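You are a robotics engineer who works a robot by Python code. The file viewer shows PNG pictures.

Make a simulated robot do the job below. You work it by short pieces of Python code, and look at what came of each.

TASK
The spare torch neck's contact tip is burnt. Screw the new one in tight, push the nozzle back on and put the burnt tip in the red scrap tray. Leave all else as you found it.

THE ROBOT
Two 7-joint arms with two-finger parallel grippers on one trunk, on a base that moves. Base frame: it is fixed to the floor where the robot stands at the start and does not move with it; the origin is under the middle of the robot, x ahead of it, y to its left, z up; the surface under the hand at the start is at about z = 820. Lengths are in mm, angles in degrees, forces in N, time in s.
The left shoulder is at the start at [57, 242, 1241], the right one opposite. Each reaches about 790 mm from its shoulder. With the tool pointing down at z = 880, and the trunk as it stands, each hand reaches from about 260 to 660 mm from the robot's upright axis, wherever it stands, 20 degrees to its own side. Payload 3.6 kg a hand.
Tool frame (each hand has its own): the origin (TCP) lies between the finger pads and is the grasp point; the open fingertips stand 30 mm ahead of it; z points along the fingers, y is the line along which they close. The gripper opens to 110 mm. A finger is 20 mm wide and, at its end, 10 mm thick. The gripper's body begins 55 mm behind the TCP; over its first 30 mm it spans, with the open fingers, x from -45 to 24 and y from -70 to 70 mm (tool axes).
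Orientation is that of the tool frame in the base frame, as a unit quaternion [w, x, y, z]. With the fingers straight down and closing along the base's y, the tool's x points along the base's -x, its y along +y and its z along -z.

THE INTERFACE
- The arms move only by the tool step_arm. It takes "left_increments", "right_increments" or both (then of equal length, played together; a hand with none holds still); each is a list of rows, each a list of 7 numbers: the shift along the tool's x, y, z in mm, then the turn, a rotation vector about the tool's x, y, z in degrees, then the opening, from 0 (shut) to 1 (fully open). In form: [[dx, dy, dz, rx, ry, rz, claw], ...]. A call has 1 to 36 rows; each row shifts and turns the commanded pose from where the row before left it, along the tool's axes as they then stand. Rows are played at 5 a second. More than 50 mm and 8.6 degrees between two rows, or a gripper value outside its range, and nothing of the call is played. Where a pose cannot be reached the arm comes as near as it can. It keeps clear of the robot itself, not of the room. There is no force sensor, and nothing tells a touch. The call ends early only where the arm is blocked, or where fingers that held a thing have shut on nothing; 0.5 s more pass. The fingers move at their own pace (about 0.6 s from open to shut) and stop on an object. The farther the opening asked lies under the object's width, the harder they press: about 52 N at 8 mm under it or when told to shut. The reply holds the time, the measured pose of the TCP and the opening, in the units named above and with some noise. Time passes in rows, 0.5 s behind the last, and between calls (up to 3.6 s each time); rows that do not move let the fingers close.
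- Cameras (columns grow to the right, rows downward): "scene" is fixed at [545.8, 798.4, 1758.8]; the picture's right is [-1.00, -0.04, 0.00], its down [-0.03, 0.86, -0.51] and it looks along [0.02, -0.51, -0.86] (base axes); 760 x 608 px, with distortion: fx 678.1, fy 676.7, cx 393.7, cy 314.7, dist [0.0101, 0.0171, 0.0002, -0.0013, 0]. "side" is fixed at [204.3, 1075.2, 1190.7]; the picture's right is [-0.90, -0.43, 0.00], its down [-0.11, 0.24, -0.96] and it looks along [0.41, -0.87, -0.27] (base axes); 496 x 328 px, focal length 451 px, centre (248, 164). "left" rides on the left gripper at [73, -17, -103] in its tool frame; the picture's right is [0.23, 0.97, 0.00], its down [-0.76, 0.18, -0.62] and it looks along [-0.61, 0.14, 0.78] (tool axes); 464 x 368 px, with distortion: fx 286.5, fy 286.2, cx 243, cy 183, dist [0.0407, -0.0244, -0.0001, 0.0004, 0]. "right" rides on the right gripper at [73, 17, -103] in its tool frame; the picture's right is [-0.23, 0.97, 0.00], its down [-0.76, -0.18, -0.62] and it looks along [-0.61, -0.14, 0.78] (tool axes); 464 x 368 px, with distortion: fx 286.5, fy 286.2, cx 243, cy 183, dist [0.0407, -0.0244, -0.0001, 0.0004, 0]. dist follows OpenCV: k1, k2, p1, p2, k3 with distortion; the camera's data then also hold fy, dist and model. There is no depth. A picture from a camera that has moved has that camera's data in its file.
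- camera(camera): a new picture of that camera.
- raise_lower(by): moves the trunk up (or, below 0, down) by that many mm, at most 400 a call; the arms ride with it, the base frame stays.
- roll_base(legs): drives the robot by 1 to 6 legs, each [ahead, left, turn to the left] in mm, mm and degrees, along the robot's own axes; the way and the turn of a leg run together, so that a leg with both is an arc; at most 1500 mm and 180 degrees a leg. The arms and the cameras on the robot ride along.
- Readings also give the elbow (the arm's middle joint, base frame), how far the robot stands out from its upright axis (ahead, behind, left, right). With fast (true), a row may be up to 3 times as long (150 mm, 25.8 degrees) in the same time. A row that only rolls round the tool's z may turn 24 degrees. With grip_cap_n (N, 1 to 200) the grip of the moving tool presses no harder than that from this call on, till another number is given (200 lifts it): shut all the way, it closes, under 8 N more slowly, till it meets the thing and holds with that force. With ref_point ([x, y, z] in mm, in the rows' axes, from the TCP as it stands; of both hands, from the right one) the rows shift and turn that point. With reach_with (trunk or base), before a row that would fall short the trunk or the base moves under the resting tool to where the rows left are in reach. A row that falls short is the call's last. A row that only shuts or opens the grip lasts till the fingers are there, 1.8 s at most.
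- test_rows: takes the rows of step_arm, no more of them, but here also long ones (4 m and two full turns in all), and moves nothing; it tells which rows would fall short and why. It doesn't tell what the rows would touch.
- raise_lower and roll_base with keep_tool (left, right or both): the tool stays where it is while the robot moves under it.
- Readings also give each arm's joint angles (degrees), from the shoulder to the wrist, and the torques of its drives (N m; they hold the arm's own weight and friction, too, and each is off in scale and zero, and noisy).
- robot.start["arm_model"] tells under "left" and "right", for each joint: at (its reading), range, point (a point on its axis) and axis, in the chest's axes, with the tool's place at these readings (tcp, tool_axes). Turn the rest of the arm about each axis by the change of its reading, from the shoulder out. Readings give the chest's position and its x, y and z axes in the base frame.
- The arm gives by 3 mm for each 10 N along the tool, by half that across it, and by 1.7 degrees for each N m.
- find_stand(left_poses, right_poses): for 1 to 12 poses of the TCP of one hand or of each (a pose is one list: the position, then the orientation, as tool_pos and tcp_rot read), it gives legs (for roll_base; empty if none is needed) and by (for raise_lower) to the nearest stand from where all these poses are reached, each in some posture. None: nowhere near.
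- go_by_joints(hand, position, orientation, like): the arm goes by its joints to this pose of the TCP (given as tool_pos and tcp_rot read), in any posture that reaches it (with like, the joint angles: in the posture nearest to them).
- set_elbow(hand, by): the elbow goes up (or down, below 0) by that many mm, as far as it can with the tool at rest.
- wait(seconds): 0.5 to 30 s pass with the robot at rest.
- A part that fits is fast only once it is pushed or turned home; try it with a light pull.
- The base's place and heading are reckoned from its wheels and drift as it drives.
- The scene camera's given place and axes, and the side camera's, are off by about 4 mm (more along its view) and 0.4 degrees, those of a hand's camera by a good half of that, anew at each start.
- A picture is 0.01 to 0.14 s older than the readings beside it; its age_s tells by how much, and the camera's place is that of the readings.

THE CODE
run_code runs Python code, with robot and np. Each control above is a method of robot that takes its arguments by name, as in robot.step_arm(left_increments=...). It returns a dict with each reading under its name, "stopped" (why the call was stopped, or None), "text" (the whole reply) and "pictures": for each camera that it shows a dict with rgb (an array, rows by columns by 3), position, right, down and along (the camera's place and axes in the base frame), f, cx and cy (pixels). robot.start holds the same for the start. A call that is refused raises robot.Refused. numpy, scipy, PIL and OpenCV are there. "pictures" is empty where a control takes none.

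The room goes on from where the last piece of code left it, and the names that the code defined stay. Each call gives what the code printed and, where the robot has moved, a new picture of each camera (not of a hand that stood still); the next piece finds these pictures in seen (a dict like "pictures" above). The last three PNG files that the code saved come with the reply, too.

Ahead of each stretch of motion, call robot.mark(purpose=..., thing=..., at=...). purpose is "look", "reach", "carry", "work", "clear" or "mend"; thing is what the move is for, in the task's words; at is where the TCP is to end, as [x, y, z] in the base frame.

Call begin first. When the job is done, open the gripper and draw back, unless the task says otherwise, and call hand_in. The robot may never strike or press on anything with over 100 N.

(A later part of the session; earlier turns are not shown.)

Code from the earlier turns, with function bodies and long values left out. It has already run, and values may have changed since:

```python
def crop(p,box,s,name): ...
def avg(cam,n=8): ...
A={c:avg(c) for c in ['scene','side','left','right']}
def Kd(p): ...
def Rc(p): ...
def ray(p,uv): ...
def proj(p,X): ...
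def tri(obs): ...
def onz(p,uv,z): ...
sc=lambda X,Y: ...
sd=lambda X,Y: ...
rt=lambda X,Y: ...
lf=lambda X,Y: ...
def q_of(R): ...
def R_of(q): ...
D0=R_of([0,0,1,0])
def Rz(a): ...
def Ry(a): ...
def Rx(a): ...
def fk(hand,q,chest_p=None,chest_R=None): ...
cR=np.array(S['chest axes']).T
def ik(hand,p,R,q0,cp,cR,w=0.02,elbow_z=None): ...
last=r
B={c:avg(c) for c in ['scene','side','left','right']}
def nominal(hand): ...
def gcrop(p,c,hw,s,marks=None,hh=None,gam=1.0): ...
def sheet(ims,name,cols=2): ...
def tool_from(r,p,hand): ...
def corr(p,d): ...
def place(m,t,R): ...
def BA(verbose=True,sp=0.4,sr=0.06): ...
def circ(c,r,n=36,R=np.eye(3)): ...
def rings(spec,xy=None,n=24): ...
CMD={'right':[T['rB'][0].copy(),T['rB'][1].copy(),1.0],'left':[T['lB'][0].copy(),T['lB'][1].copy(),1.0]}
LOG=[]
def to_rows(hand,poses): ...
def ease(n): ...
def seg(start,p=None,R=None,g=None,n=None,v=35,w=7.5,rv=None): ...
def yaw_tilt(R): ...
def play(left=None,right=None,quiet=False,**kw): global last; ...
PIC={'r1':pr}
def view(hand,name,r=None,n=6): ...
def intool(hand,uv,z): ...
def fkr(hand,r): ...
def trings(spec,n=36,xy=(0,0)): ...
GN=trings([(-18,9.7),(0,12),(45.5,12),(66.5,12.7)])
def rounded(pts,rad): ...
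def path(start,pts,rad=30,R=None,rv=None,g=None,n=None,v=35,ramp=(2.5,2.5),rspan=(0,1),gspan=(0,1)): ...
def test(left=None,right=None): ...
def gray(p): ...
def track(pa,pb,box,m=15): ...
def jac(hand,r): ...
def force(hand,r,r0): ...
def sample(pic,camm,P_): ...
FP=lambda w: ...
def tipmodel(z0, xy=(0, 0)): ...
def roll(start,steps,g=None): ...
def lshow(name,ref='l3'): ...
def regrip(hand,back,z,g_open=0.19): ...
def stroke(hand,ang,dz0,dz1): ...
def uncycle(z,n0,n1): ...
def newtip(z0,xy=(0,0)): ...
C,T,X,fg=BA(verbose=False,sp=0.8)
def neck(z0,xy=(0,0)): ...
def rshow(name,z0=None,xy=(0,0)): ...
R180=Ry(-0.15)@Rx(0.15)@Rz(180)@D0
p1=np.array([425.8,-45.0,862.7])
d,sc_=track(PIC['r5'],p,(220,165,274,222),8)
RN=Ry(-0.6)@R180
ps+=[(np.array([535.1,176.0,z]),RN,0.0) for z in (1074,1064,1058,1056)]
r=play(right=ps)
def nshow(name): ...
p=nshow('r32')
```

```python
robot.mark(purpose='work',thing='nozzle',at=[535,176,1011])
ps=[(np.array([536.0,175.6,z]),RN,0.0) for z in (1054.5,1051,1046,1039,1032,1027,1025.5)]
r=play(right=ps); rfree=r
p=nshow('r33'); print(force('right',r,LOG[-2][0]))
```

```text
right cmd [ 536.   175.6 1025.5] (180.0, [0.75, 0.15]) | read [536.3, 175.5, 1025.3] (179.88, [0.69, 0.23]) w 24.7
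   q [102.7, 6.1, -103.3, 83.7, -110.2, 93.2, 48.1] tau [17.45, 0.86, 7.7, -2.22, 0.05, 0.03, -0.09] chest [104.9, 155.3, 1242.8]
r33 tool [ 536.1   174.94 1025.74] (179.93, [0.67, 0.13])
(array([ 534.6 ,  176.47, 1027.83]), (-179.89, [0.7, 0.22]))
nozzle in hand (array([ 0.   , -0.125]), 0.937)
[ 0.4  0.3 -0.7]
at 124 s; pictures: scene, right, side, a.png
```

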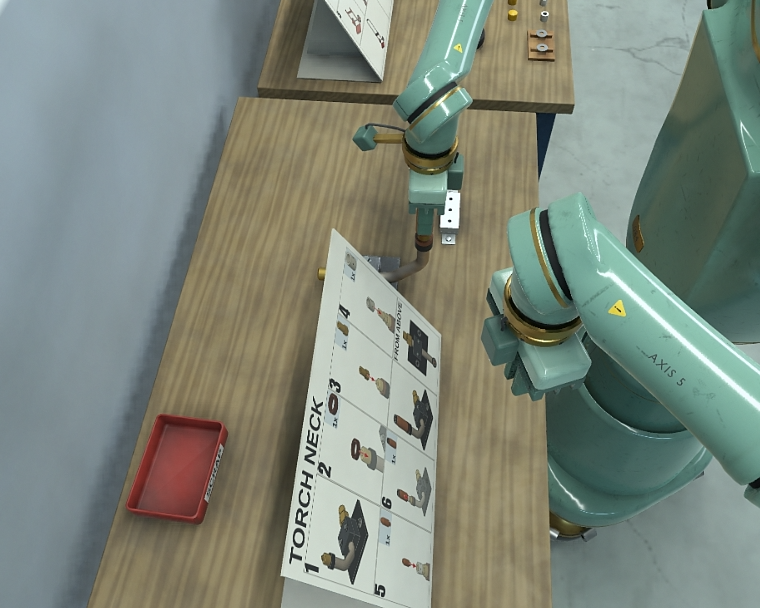

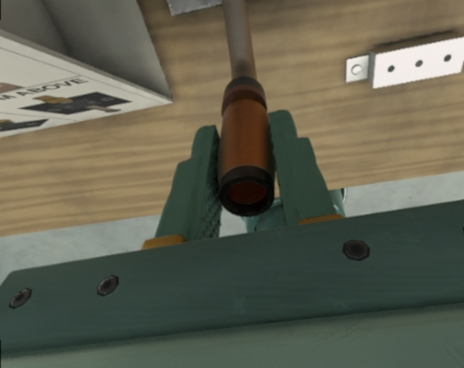

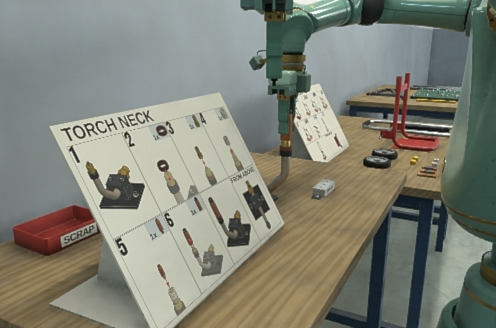

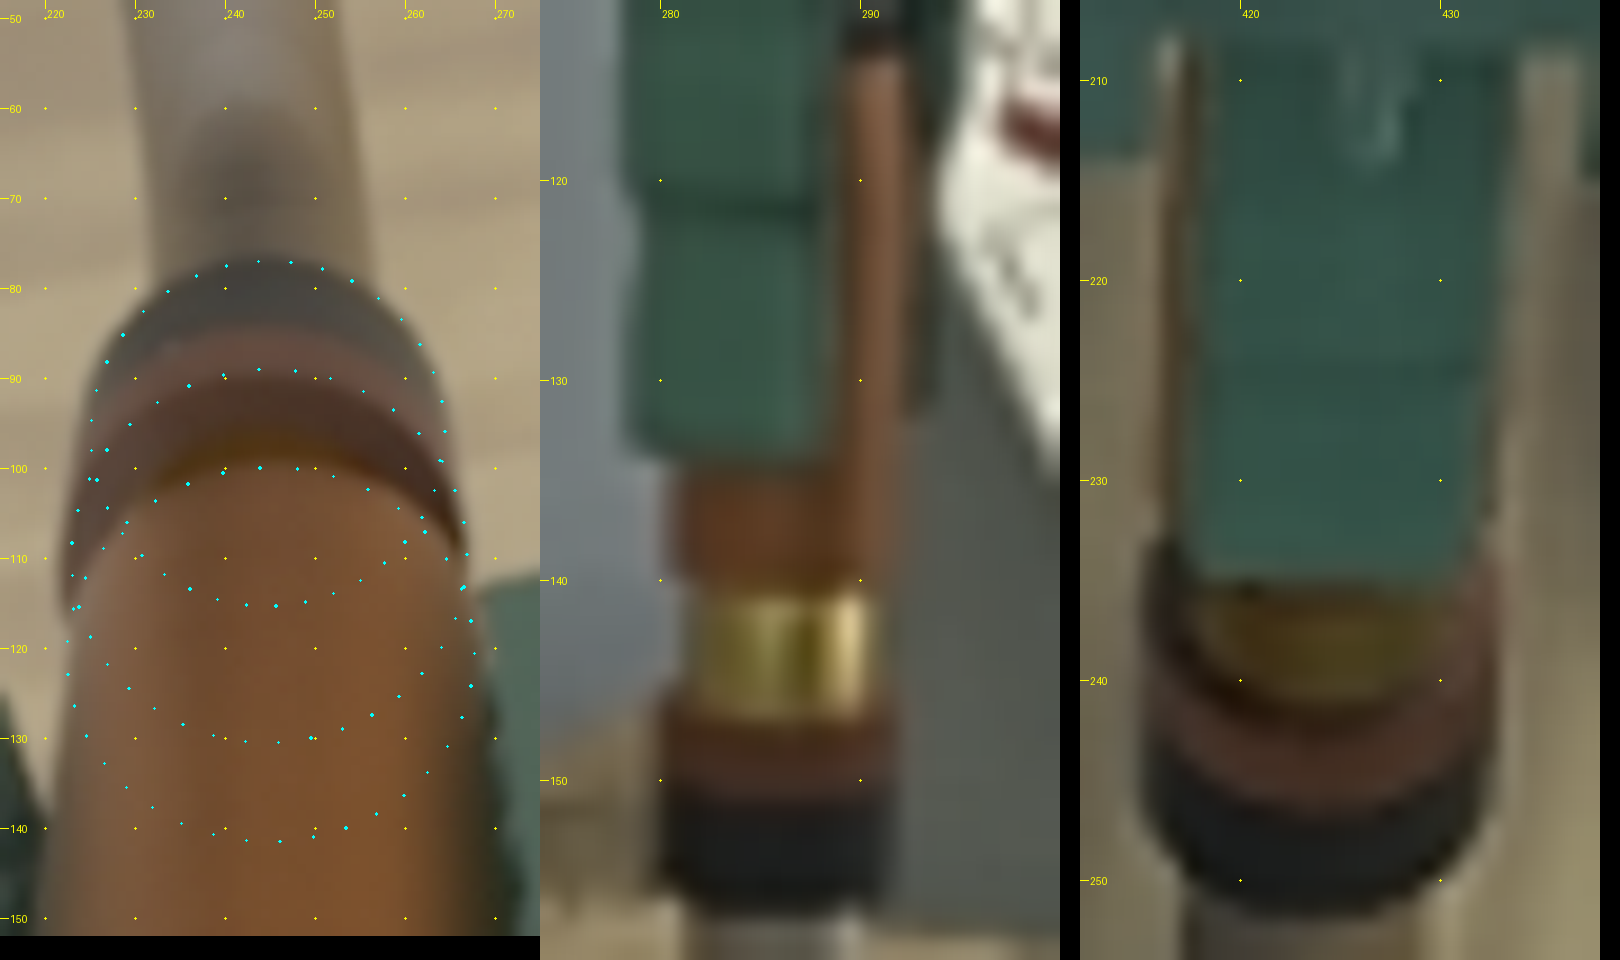

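```python
ps=[(np.array([535.9,175.9,z]),RN,0.0) for z in (1023.5,1020,1016,1012,1008,1004.5,1002)]
r=play(right=ps)
p=nshow('r34'); print(force('right',r,rfree))
sheet([gcrop(PIC[k],(245,150),36,7,hh=75,gam=.6) for k in ('r3','r34')],'b.png',2)
```

```text
right cmd [ 535.9  175.9 1002. ] (180.0, [0.75, 0.15]) | read [535.1, 176.0, 1014.3] (179.88, [0.8, 0.23]) w 24.7
   q [101.1, 5.6, -103.9, 82.6, -110.9, 92.1, 48.5] tau [7.0, -1.15, 0.24, -1.58, 0.07, -0.23, -0.22] chest [101.9, 154.7, 1241.6]
r34 tool [ 534.96  176.08 1014.19] (179.83, [0.75, 0.19])
(array([ 536.6 ,  177.43, 1012.62]), (179.78, [0.6, 0.2]))
nozzle in hand (array([0., 0.]), 0.937)
[  0.6   2.4 -26.2]
at 126 s; pictures: scene, right, side, a.png, b.png
```

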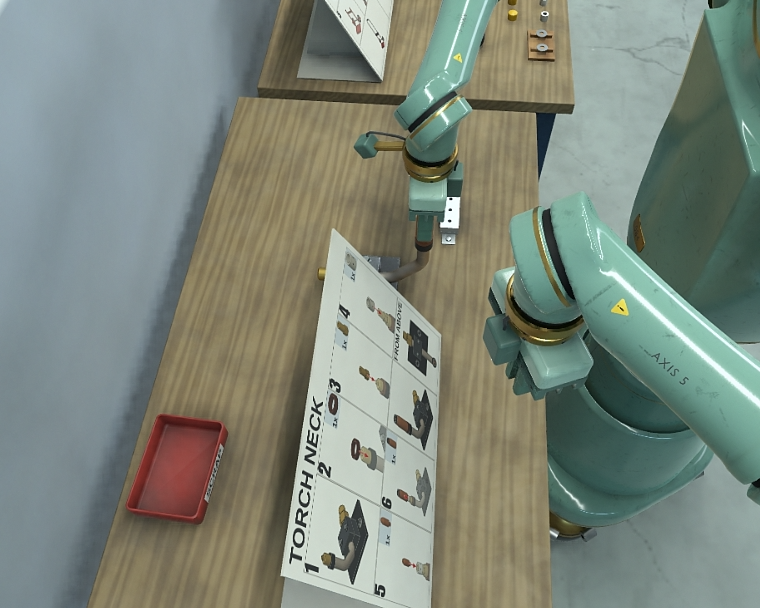

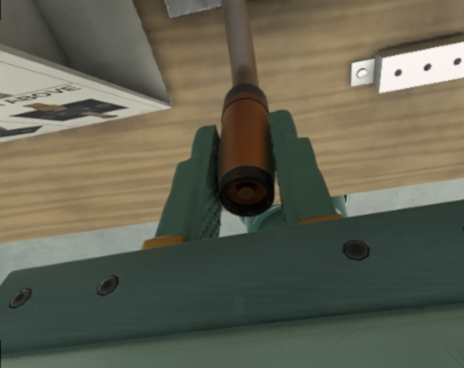

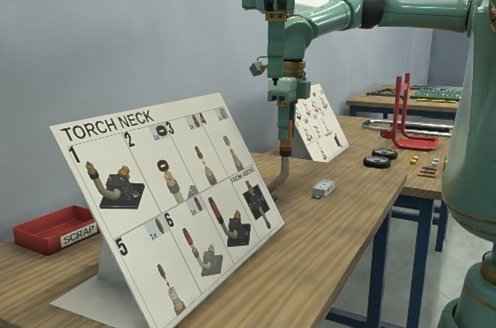

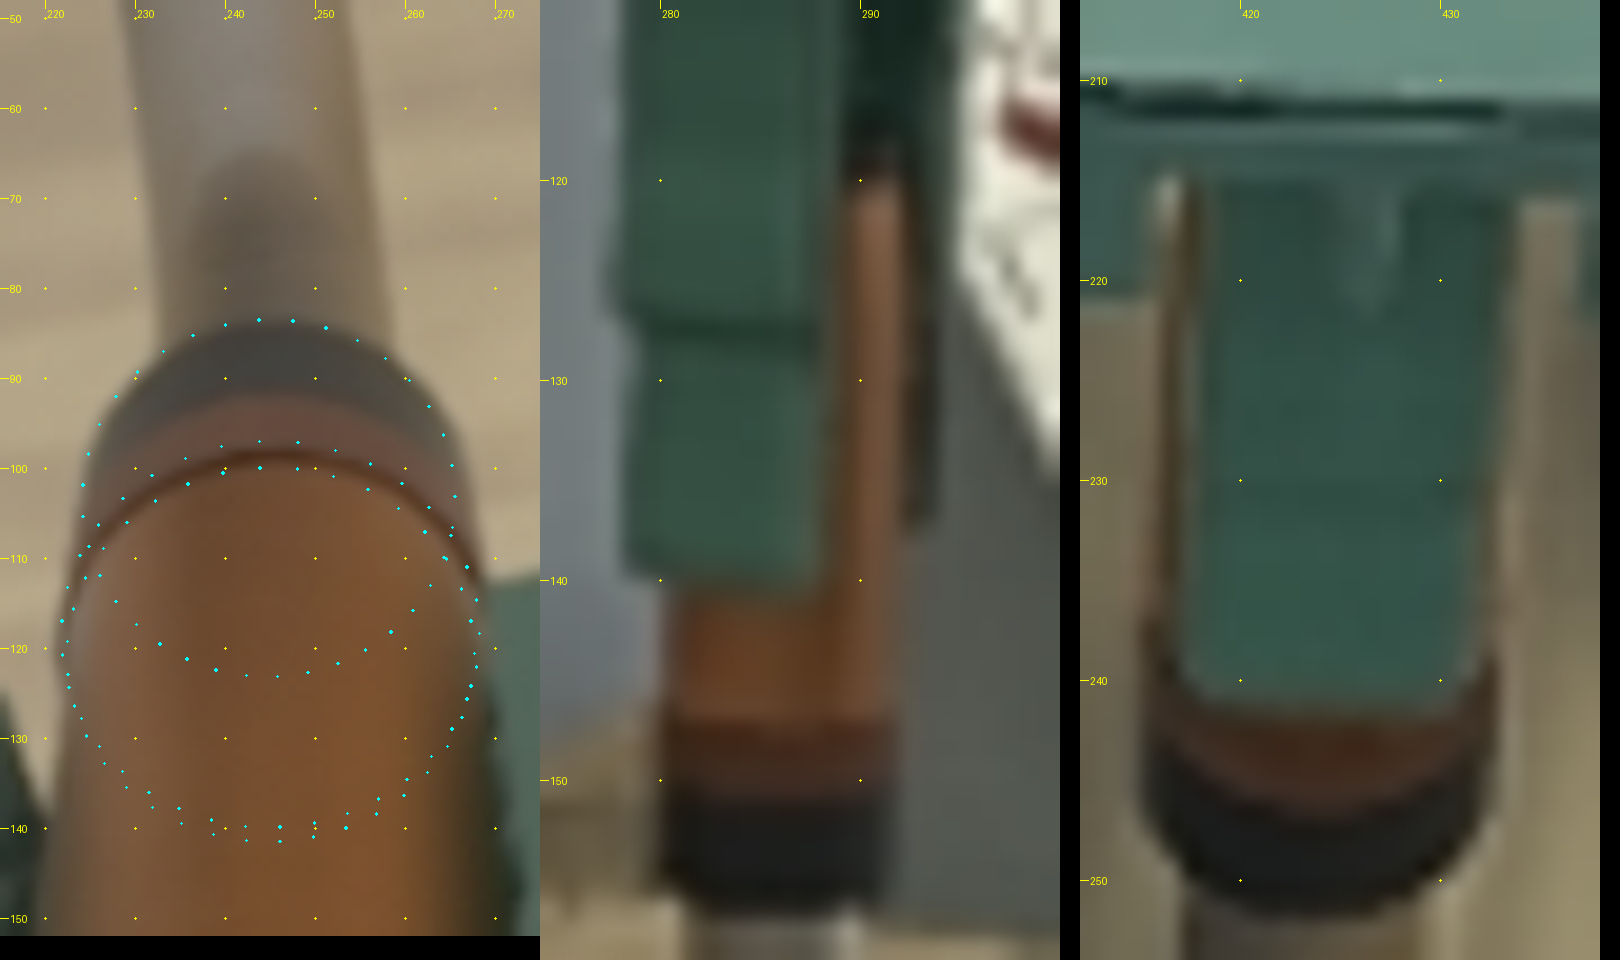

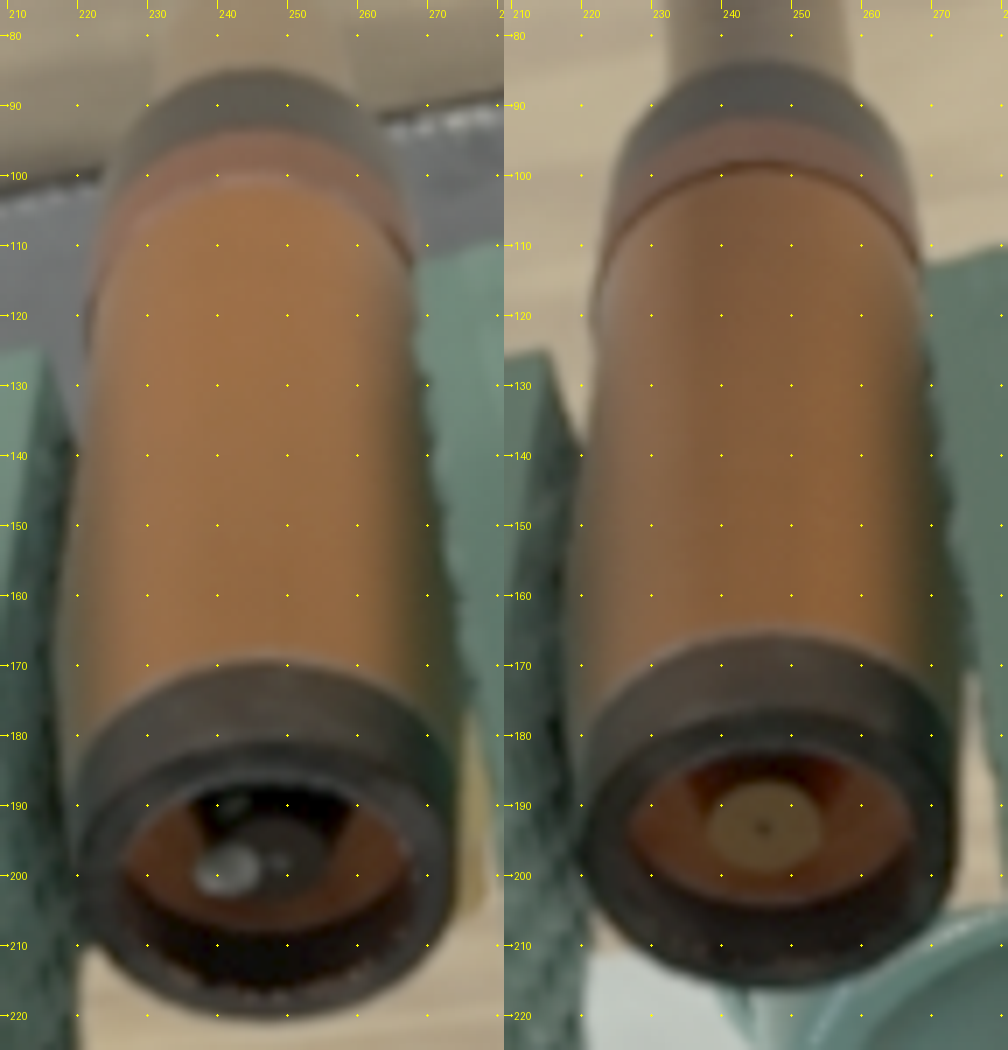

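```python
ps=[(np.array([535.9,175.9,z]),RN,0.0) for z in (1007,1012,1014.3)]
r=play(right=ps)
p=nshow('r35'); print(force('right',r,rfree),'neck moved',track(PIC['r34'],p,(226,76,264,96),6))
```

```text
right cmd [ 535.9  175.9 1014.3] (180.0, [0.75, 0.15]) | read [535.3, 176.1, 1014.3] (179.88, [0.57, 0.11]) w 24.7
   q [101.4, 5.7, -103.9, 83.2, -110.8, 92.2, 48.8] tau [18.81, 0.52, 8.45, -1.77, 0.29, 0.3, -0.27] chest [104.8, 155.1, 1241.7]
r35 tool [ 535.53  176.22 1013.71] (179.84, [0.57, 0.08])
(array([ 534.41,  177.44, 1014.48]), (179.89, [0.6, 0.13]))
nozzle in hand (array([0., 0.]), 0.946)
[-1.7 -0.6  3.6] neck moved (array([-0.25 , -0.125]), 0.999)
at 126 s; pictures: scene, side, a.png
```

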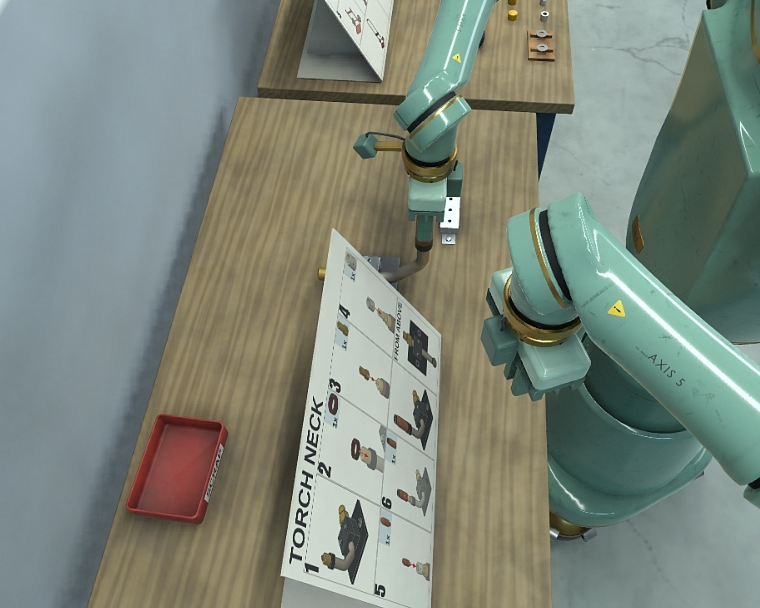

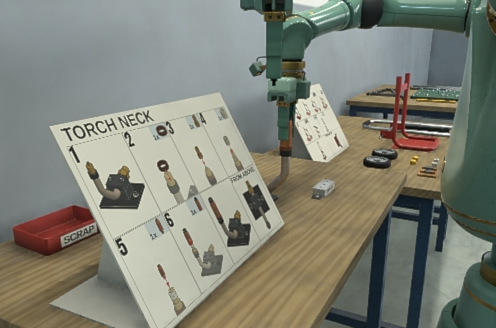

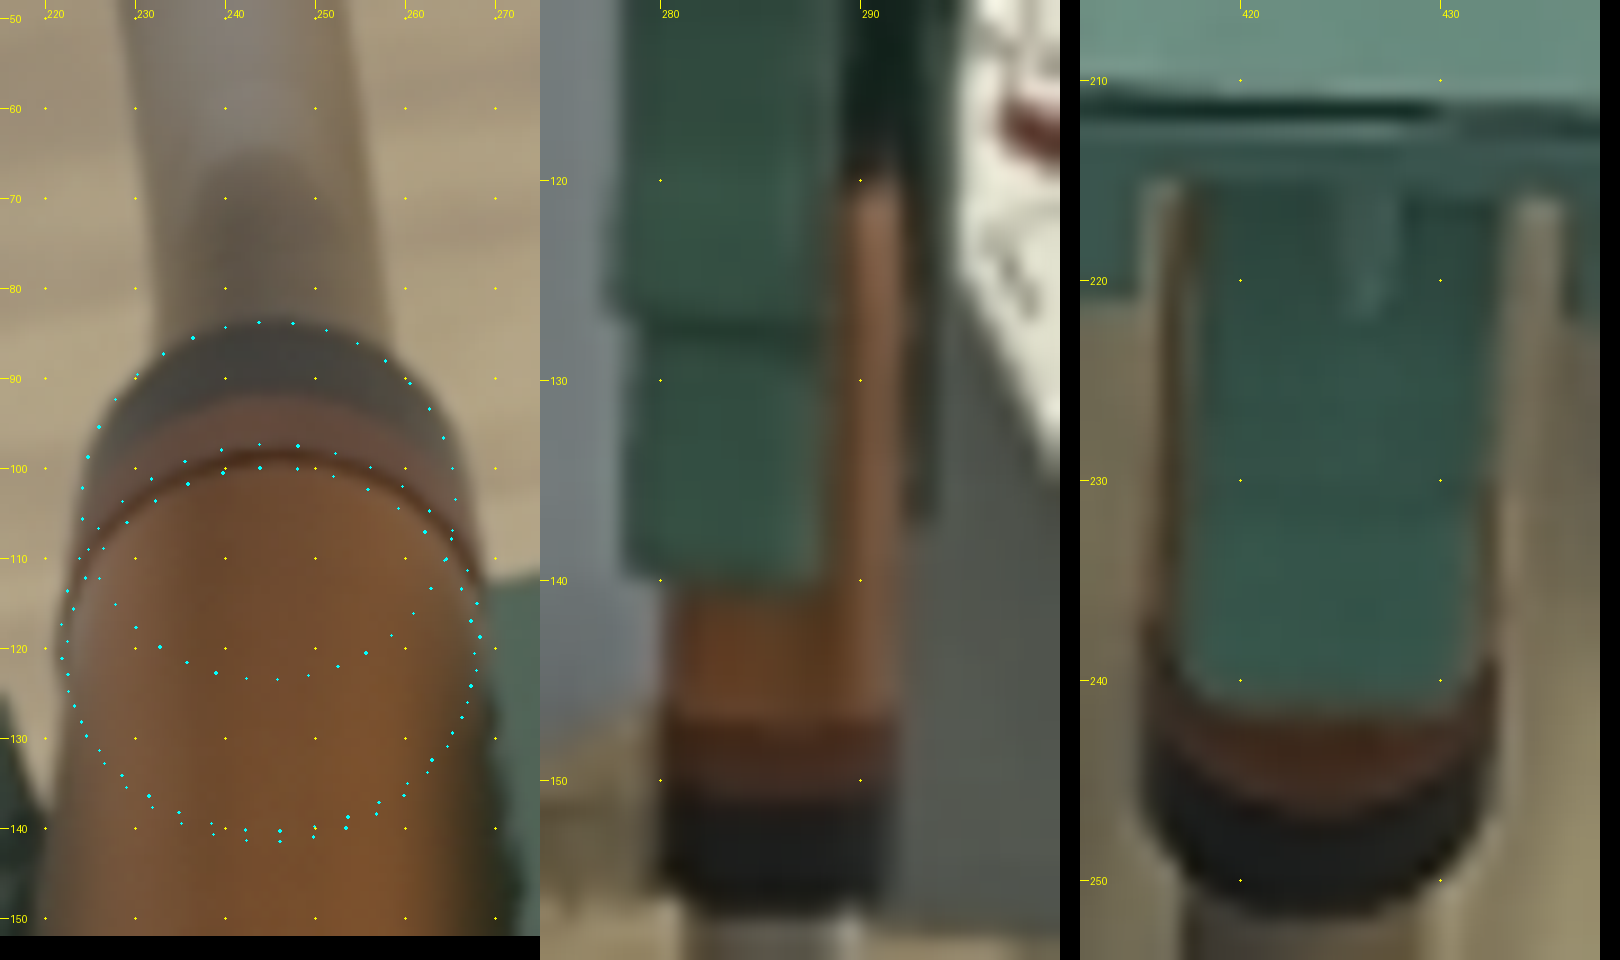

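```python
r=play(right=[(np.array([535.9,175.9,1015.9]),RN,0.0)])
p,cam=view('right','r36'); print(force('right',r,rfree),'neck moved',track(PIC['r34'],p,(226,76,264,96),6),'nozzle',track(PIC['r34'],p,(222,160,272,182),6))
```

```text
right cmd [ 535.9  175.9 1015.9] (180.0, [0.75, 0.15]) | read [535.4, 176.1, 1014.4] (179.89, [0.34, 0.11]) w 24.7
   q [101.4, 5.7, -103.9, 83.0, -110.7, 92.3, 48.5] tau [22.32, 0.58, 10.38, -2.6, -0.12, 0.09, -0.24] chest [104.7, 155.1, 1241.9]
r36 tool [ 535.26  175.87 1014.3 ] (179.9, [0.34, 0.1])
[ 0.2 -0.2 10.3] neck moved (array([-0.25, -0.25]), 0.999) nozzle (array([0., 0.]), 0.999)
at 127 s; pictures: scene, side
```

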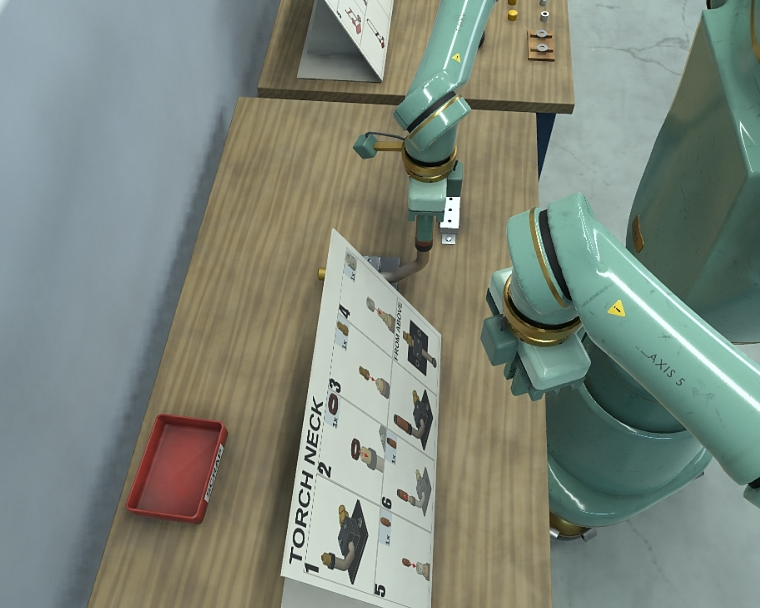

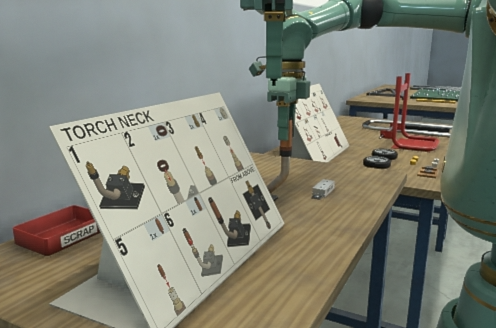

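```python
s4=lambda x,y:(80+x/4,380+y/4)
print('tray far -y corner',tri([(C['sc'],s4(316,141)),(C['sd'],(40+135/4,80+504/4))]))
print('tray far +y corner',tri([(C['sc'],s4(189,508)),(C['sd'],(40/3,683/3))]))
print('tray near +y corner',tri([(C['sc'],s4(461,547)),(C['sd'],(138/3,719/3))]))
for uv in [s4(313,137),s4(574,165),s4(464,551),s4(184,512)]: print('rim',onz(C['sc'],uv,856))
for uv in [(238,97),(535,113),(543,350),(552,600),(90,600),(150,400)]: print('table',onz(C['sc'],uv,820))
pl,caml=view('left','l13')
for uv in [(345,0),(405,68),(320,150)]: print('left cam table',onz(caml,uv,820))
sdv=avg('side'); scv=avg('scene')
def ony(p,uv,y):
    o,v=ray(p,uv); return (o+v*(y-o[1])/v[1]).round(0)
for uv in [(470,100),(457,150),(445,190),(444,210),(455,232),(478,250),(478,262),(466,285),(457,300),(443,325)]: print('trunk front',uv,ony(C['sd'],uv,154))
crop(B['side'],(330,0,496,328),4,'a.png'); crop(PIC['l4sc'],(520,0,760,608),2.5,'b.png'); crop(pl,(0,0,464,368),2.5,'c.png')
print(last['left_joint angles'],last['left_tool_pos'],last['text'])
```

```text
tray far -y corner (array([911.3, 429.1, 851.5]), [[-0.4, 0.4], [0.4, -0.1]])
tray far +y corner (array([923.6, 562.6, 852.5]), [[-0.7, 0.7], [0.7, -0.1]])
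tray near +y corner (array([830.3, 571.3, 850.8]), [[-0.6, 0.5], [0.6, -0.1]])
rim [910.4 428.8 856. ]
rim [814.6 435.8 856. ]
rim [826.8 573.1 856. ]
rim [922.8 563.9 856. ]
table [ 918.2 -275.8  820. ]
table [ 322.3 -251.   820. ]
table [342.5 281.9 820. ]
table [356.  649.2 820. ]
table [953.9 673.9 820. ]
table [942.6 391.8 820. ]
l13 tool [ 438.13  491.75 1168.88] (19.88, [-0.06, -0.11])
left cam table [343.7 592.3 820. ]
left cam table [357.1 731.2 820. ]
left cam table [533.5 723.4 820. ]
trunk front (470, 100) [ 188.  154. 1084.]
trunk front (457, 150) [199. 154. 988.]
trunk front (445, 190) [211. 154. 906.]
trunk front (444, 210) [208. 154. 865.]
trunk front (455, 232) [183. 154. 823.]
trunk front (478, 250) [139. 154. 793.]
trunk front (478, 262) [135. 154. 768.]
trunk front (466, 285) [150. 154. 713.]
trunk front (457, 300) [163. 154. 676.]
trunk front (443, 325) [182. 154. 611.]
[145.2, 70.2, -123.1, 120.5, 148.9, -115.9, 105.0] [438.4, 491.4, 1169.7] time_s: 126.8
left_tool_pos: [438.4, 491.4, 1169.7]
left_tcp_rot: [0.0, -0.172, 0.985, -0.001]
left_width: 8.4
left_joint angles: [145.2, 70.2, -123.1, 120.5, 148.9, -115.9, 105.0]
left_joint torques: [6.7, -7.84, 7.45, -3.04, 0.08, 0.08, -0.02]
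left_elbow: [218.3, 683.6, 1329.3]
right_tool_pos: [535.4, 176.1, 1014.4]
right_tcp_rot: [-0.001, 1.0, -0.001, 0.003]
right_width: 24.7
right_joint angles: [101.4, 5.7, -103.9, 83.0, -110.7, 92.3, 48.5]
right_joint torques: [22.32, 0.58, 10.38, -2.6, -0.12, 0.09, -0.24]
right_elbow: [434.9, -88.6, 1262.0]
right joints allow a turn about the tool's z of: [150.0, -220.0]
trunk travel left (down, up): [-356.0, 407.0]
robot x, y, heading: [66.6, 153.9, -0.1]
stands out: [568.0, 323.0, 600.0, 309.0]
chest position: [104.7, 155.1, 1241.9]
chest axes: [[0.9947, -0.0015, -0.1032], [0.0015, 1.0, -0.0003], [0.1032, 0.0001, 0.9947]]
at 127 s; pictures: a.png, b.png, c.png
```

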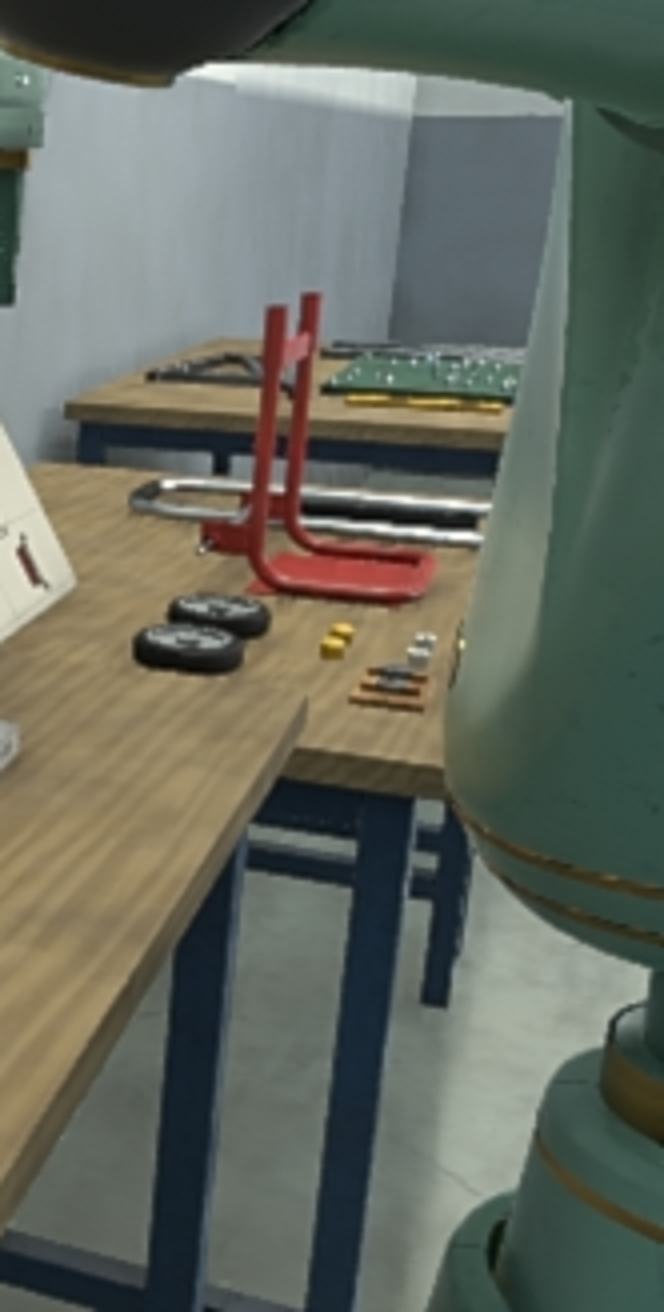

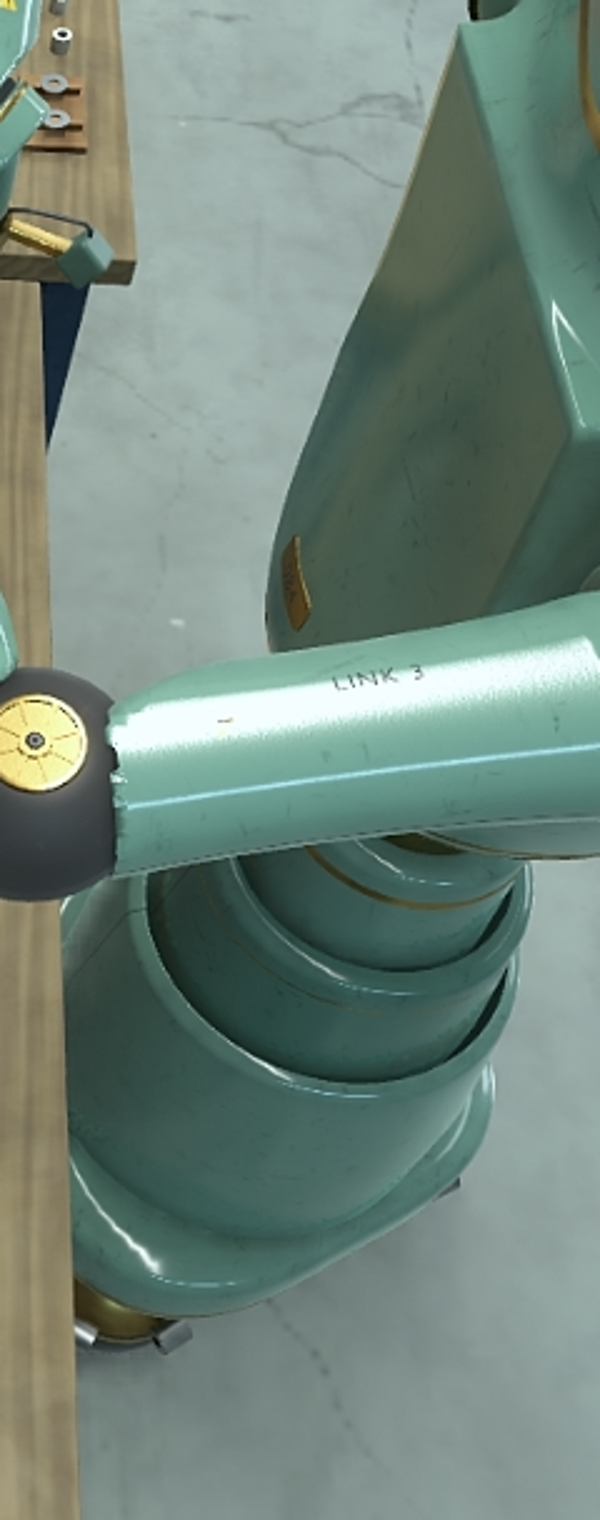

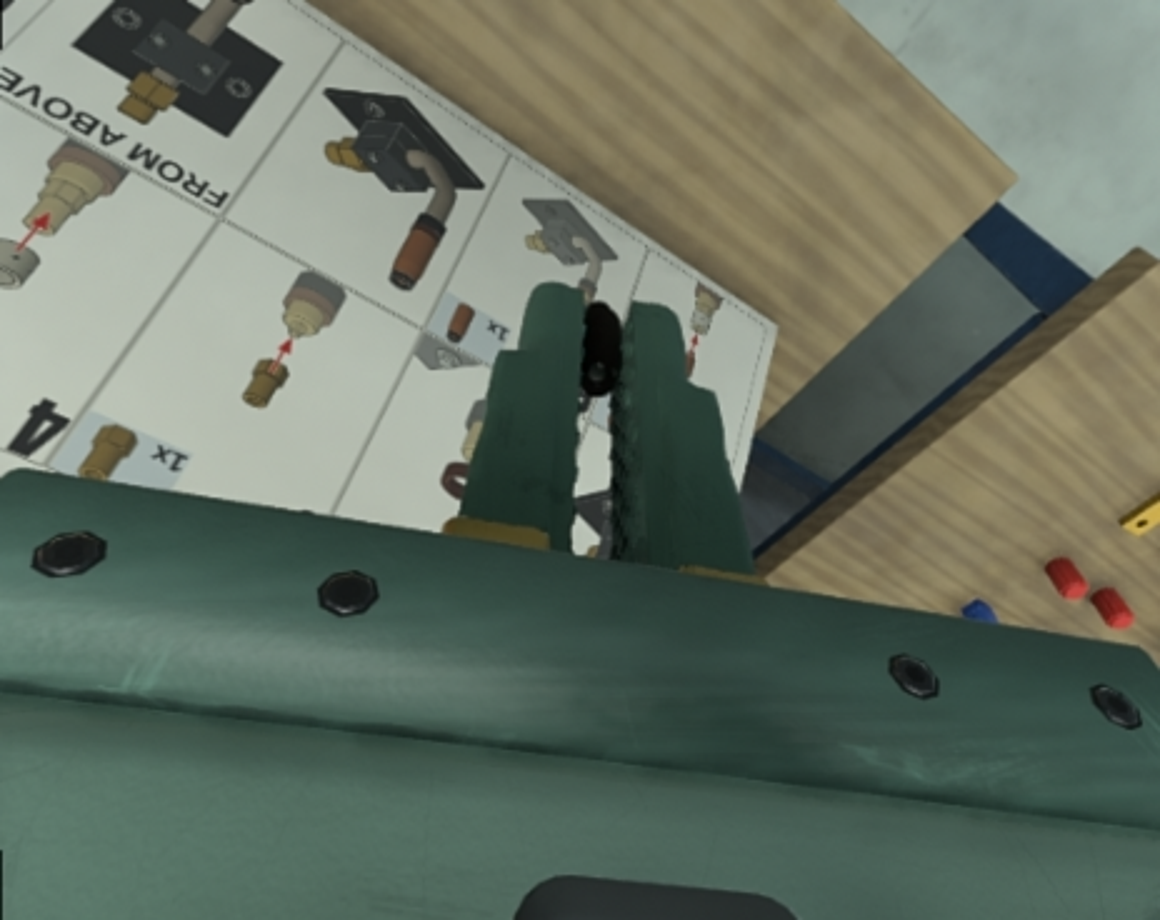

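```python
PT=np.array([X['pt-']*(1-s)+X['pt+']*s for s in np.linspace(0,1,60)])
def segd(a,b,P_):
    d=b-a; s=np.clip((P_-a)@d/(d@d),0,1); return np.linalg.norm(P_-a-np.outer(s,d),axis=1).min()
def clear(o,t): return [round(segd(o[1],o[3],PT)),round(segd(o[3],o[5],PT)),round(segd(o[4],o[5],PT)),round(segd(o[5],t,PT))]
def chest(x,y,h,dz=0): return np.array([x,y,1242+dz])+Rz(h)@[38.2,0,0],Rz(h)@cR
q0=np.array(last['left_joint angles'])
for st in [(160,300,-40,0),(160,300,-50,0),(160,300,-50,50),(150,230,-45,0),(160,340,-60,50)]:
    c_,R_=chest(*st); print('stand',st)
    for yaw in (20+st[2],0):
      for ez in (1200,1260,1320):
        q=q0.copy()
        start=np.array([st[0],st[1],0])+Rz(st[2])@[372,337,1170+st[3]]
        for pp in [start*.5+np.array([860,490,1170])*.5,np.array([860,490,1170.]),np.array([860,490,1000.]),np.array([860,490,872.])]:
            q,e,o=ik('left',pp,Rz(yaw)@D0,q,c_,R_,w=0.005,elbow_z=ez)
        print('  ',yaw,q.round(0),round(e,1),o[3].round(0),clear(o,pp))
```

```text
stand (160, 300, -40, 0)
   -20 [ 74.  73. -97.  67. 116. -73.  33.] 0.0 [ 628.  602. 1194.] [115, 79, 87, 202]
   -20 [ 106.   67. -147.   67.  133.  -57.   23.] 0.0 [ 647.  572. 1240.] [156, 111, 123, 202]
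   -20 [ 106.   67. -147.   67.  133.  -57.   23.] 0.0 [ 647.  572. 1240.] [156, 111, 123, 202]
   0 [ 74.  73. -97.  67. 116. -73.  53.] 0.0 [ 628.  602. 1194.] [115, 79, 87, 202]
   0 [ 106.   67. -147.   67.  133.  -57.   43.] 0.0 [ 647.  572. 1240.] [156, 111, 123, 202]
   0 [ 106.   67. -147.   67.  133.  -57.   43.] 0.0 [ 647.  572. 1240.] [156, 111, 123, 202]
stand (160, 300, -50, 0)
   -30 [  96.   89. -127.   73.  120.  -64.   18.] 0.0 [ 640.  588. 1223.] [140, 99, 109, 202]
   -30 [  81.   89. -111.   73.  119.  -65.   19.] 0.0 [ 639.  589. 1221.] [139, 99, 107, 202]
   -30 [ 67.  89. -98.  73. 119. -65.  19.] 0.0 [ 639.  589. 1220.] [138, 98, 107, 202]
   0 [  96.   89. -127.   73.  120.  -64.   48.] 0.0 [ 640.  588. 1223.] [140, 100, 109, 202]
   0 [  81.   89. -111.   73.  119.  -65.   49.] 0.0 [ 639.  589. 1221.] [139, 99, 108, 202]
   0 [ 68.  89. -98.  73. 119. -65.  49.] 0.0 [ 639.  589. 1220.] [138, 98, 107, 202]
stand (160, 300, -50, 50)
   -30 [  9.  78. -33.  66. 110. -68.  18.] 0.0 [ 632.  584. 1213.] [133, 92, 97, 202]
   -30 [  89.   80. -135.   66.  129.  -51.    8.] 0.0 [ 660.  553. 1261.] [177, 125, 136, 202]
   -30 [  97.   78. -147.   66.  134.  -48.    5.] 0.0 [ 664.  545. 1268.] [184, 129, 141, 202]
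   0 [  9.  78. -33.  66. 110. -68.  48.] 0.0 [ 632.  584. 1213.] [133, 92, 97, 202]
   0 [  89.   80. -135.   66.  129.  -51.   38.] 0.0 [ 660.  553. 1261.] [177, 125, 136, 202]
   0 [  97.   78. -147.   66.  134.  -48.   35.] 0.0 [ 664.  545. 1268.] [184, 129, 141, 202]
stand (150, 230, -45, 0)
   -25 [  82.   84. -115.   62.  127.  -66.   11.] 0.0 [ 618.  537. 1214.] [137, 88, 96, 202]
   -25 [ 107.   81. -147.   62.  134.  -61.    7.] 0.0 [ 627.  527. 1229.] [149, 98, 109, 202]
   -25 [ 107.   81. -147.   62.  134.  -61.    7.] 0.0 [ 627.  527. 1229.] [149, 98, 109, 202]
   0 [  82.   84. -115.   62.  127.  -66.   36.] 0.0 [ 618.  537. 1214.] [137, 88, 96, 202]
   0 [ 107.   81. -147.   62.  134.  -61.   32.] 0.0 [ 627.  527. 1229.] [149, 98, 109, 202]
   0 [ 107.   81. -147.   62.  134.  -61.   32.] 0.0 [ 627.  527. 1229.] [149, 98, 109, 202]
stand (160, 340, -60, 50)
   -40 [ 103.   93. -147.   71.  124.  -50.    3.] 0.0 [ 669.  566. 1266.] [182, 130, 141, 202]
   -40 [ 103.   93. -147.   71.  124.  -50.    3.] 0.0 [ 669.  566. 1266.] [182, 130, 141, 202]
   -40 [ 27.  92. -76.  71. 129. -46.  -1.] 0.0 [ 675.  556. 1275.] [191, 136, 147, 202]
   0 [ 103.   93. -147.   71.  124.  -50.   43.] 0.0 [ 669.  566. 1266.] [182, 130, 141, 202]
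   0 [ 102.   93. -147.   71.  124.  -50.   43.] 0.0 [ 669.  566. 1266.] [182, 130, 141, 202]
   0 [ 27.  92. -76.  71. 129. -46.  39.] 0.0 [ 675.  556. 1275.] [191, 136, 147, 202]
at 127 s; pictures: none, as the robot has not moved
```

```python
robot.mark(purpose='clear',thing='nozzle',at=[440,20,1110])
pa=np.array([535.5,175.9,1012.5])
ps=[(pa,RN,0.0),(pa,RN,0.3),(pa+[0,0,1],RN,0.45)]
ps+=path(ps[-1],[[pa[0],pa[1],1098],[440,20,1110]],rad=28,g=1.0,v=32,gspan=(0,0.6))
test(right=ps)
r=play(right=ps)
sdv=avg('side',10); scv=avg('scene',10)
sheet([gcrop(A['side'],(287,135),13,16,hh=25),gcrop(sdv,(287,135),13,16,hh=25),gcrop(A['scene'],(425,226),13,16,hh=27),gcrop(scv,(425,226),13,16,hh=27)],'a.png',4)
print('nozzle now vs start',track(A['side'],sdv,(279,112,291,124),4),track(A['scene'],scv,(415,210,436,220),4))
sheet([gcrop(A['scene'],(30,30),30,8),gcrop(PIC['l7sd'],(270,30),30,8),gcrop(A['side'],(425,30),30,8)],'b.png',3)
```

```text
every row is in reach
right cmd [ 440.   20. 1110.] (180.0, [0.75, 0.15]) | read [438.7, 20.7, 1110.7] (179.89, [0.69, -0.12]) w 109.6
   q [116.0, 38.7, -100.3, 123.3, -107.2, 100.7, 51.3] tau [13.2, -1.19, 6.87, -3.14, 0.08, 0.23, -0.23] chest [104.9, 154.3, 1241.9]
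nozzle now vs start (array([0.125, 0.125]), 0.985) (array([0.125, 0.375]), 0.931)
at 130 s; pictures: scene, right, side, a.png, b.png
```

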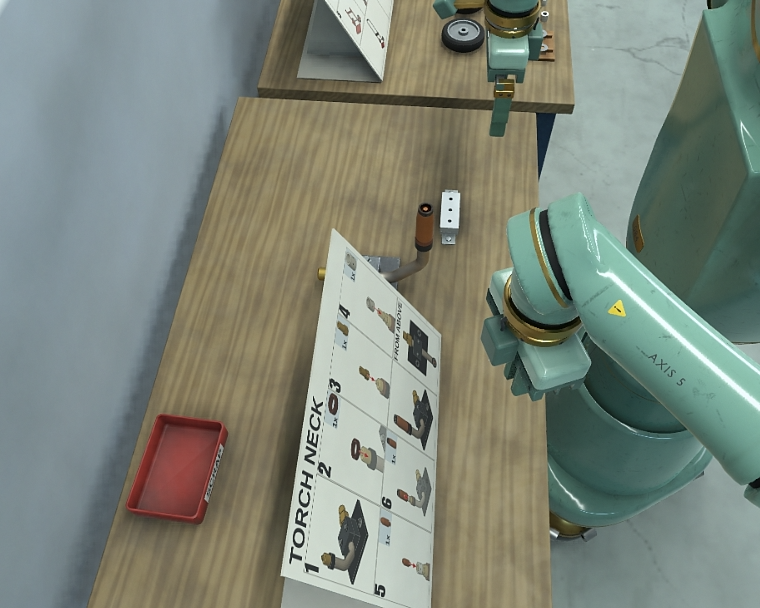

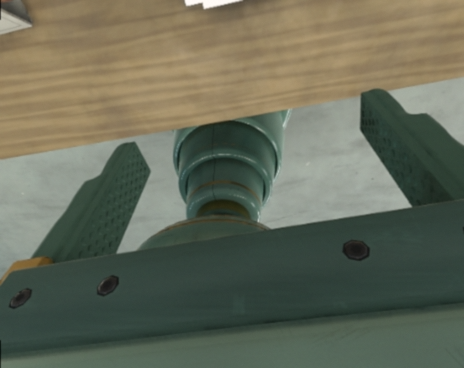

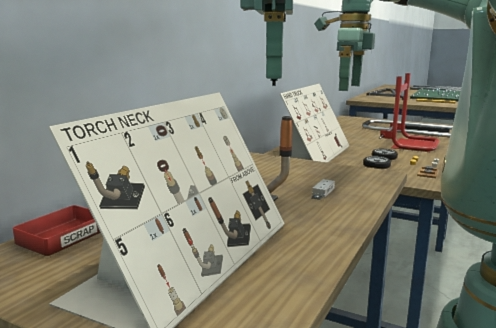

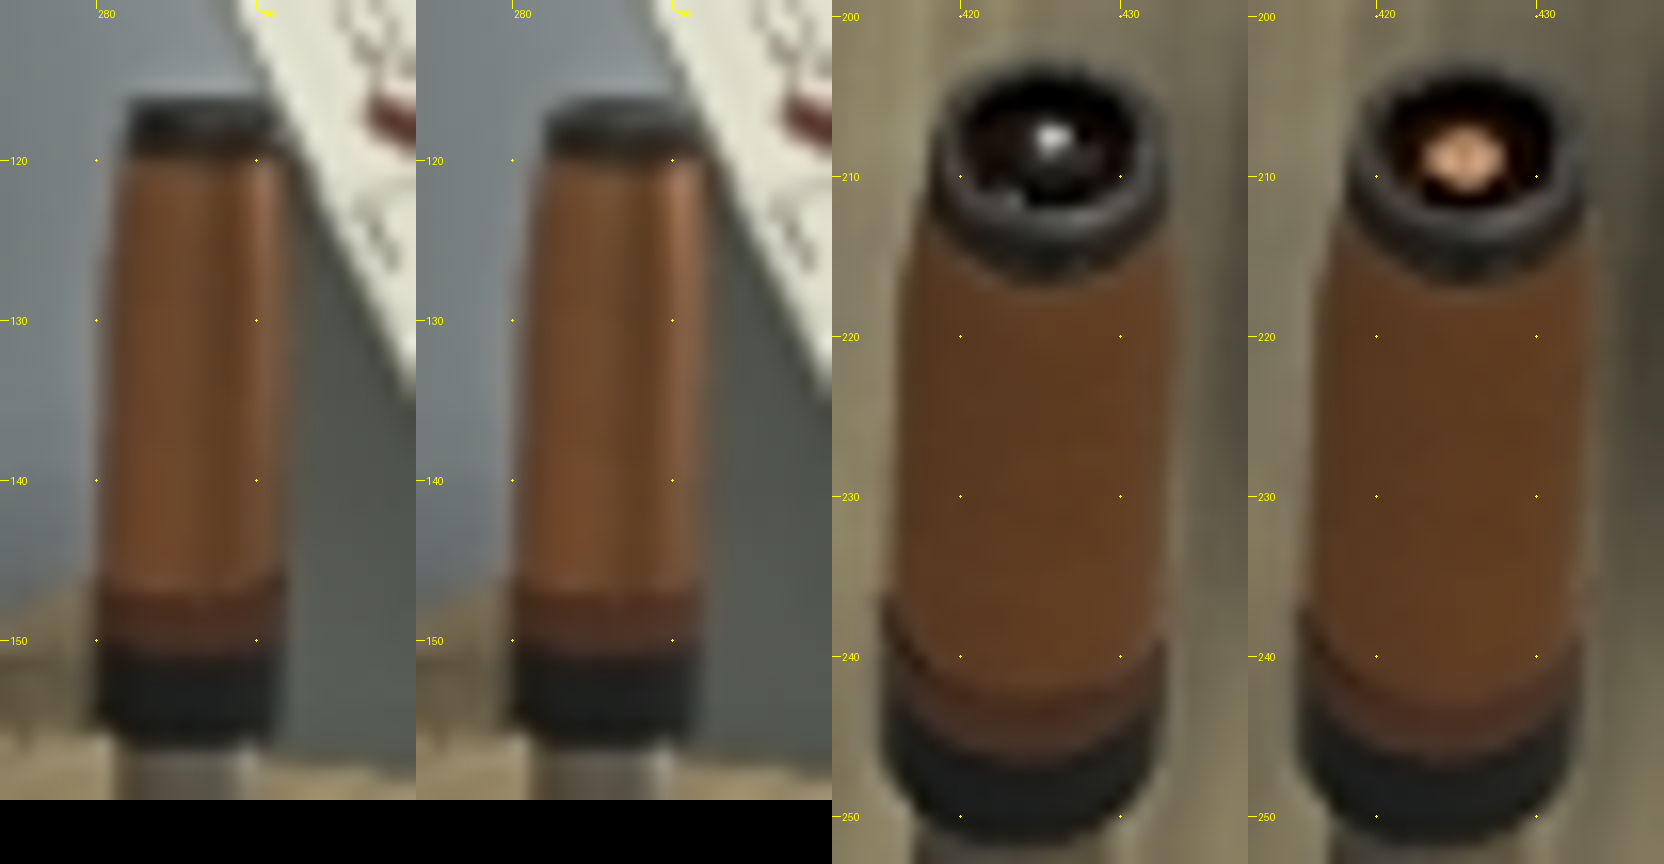

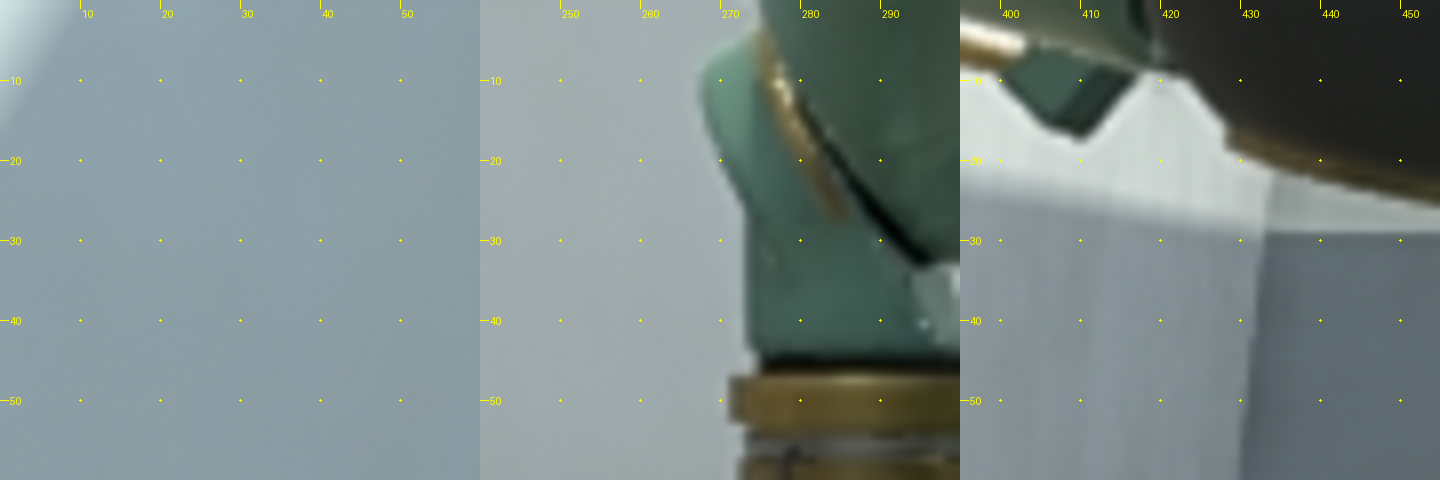

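```python
o1,v1=ray(C['sd'],(277,0)); _,v2=ray(C['sd'],(432,28.5)); n=np.cross(v1,v2)
o,v=ray(C['sc'],(2,7)); print('wall point',o+v*((o1-o)@n)/(v@n))
robot.mark(purpose='carry',thing='burnt tip',at=[856,492,870])
r=robot.raise_lower(by=70); last=r; print(r['text'])
assert not r['stopped']
th=-50; d=Rz(-th/2)@np.array([160-66.6,310-154,0])/(np.sin(np.radians(th/2))/np.radians(th/2)); print(d)
r=robot.roll_base(legs=[[float(d[0]),float(d[1]),th]]); last=r; print(r['text'])
```

```text
wall point [ 966.12578775  198.50151795 1343.60776208]
time_s: 131.7
left_tool_pos: [439.5, 493.0, 1238.8]
left_tcp_rot: [0.0, -0.172, 0.985, -0.001]
left_width: 8.4
left_joint angles: [128.2, 69.9, -107.9, 117.0, 149.1, -121.4, 108.2]
left_joint torques: [8.02, -6.29, 7.5, -3.01, 0.17, 0.01, 0.04]
left_elbow: [223.4, 679.3, 1379.3]
right_tool_pos: [440.5, 20.6, 1179.5]
right_tcp_rot: [0.001, 1.0, 0.0, 0.004]
right_width: 109.6
right_joint angles: [107.7, 38.4, -94.8, 119.8, -112.7, 106.9, 46.7]
right_joint torques: [14.29, -0.63, 7.34, -2.22, 0.14, 0.2, -0.21]
right_elbow: [363.0, -259.7, 1373.9]
trunk travel left (down, up): [-426.0, 337.0]
robot x, y, heading: [66.5, 153.9, -0.1]
stands out: [473.0, 323.0, 596.0, 475.0]
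chest position: [89.8, 155.8, 1313.1]
chest axes: [[0.9982, -0.0015, -0.0592], [0.0015, 1.0, -0.0002], [0.0592, 0.0001, 0.9982]]
[ 19.32818907 186.72539375   0.        ]
time_s: 134.3
left_tool_pos: [657.5, 230.7, 1240.3]
left_tcp_rot: [-0.001, 0.273, 0.962, -0.001]
left_width: 8.4
left_joint angles: [128.4, 69.9, -107.9, 117.0, 149.2, -121.5, 108.3]
left_joint torques: [7.41, -5.72, 8.38, -2.29, 0.01, 0.14, -0.06]
left_elbow: [669.4, 515.4, 1381.3]
right_tool_pos: [287.3, -62.8, 1181.4]
right_tcp_rot: [0.003, 0.901, -0.435, 0.004]
right_width: 109.6
right_joint angles: [107.8, 38.4, -94.7, 119.9, -112.7, 106.9, 46.7]
right_joint torques: [14.02, -0.8, 6.82, -2.79, 0.06, 0.13, -0.15]
right_elbow: [22.1, -175.2, 1376.2]
trunk travel left (down, up): [-426.0, 337.0]
robot x, y, heading: [159.3, 311.3, -51.6]
stands out: [472.0, 323.0, 596.0, 475.0]
chest position: [175.4, 295.5, 1312.1]
chest axes: [[0.619, -0.7832, -0.0586], [0.7846, 0.6201, -0.0002], [0.0365, -0.0458, 0.9983]]
at 134 s; pictures: scene, right, left, side
```

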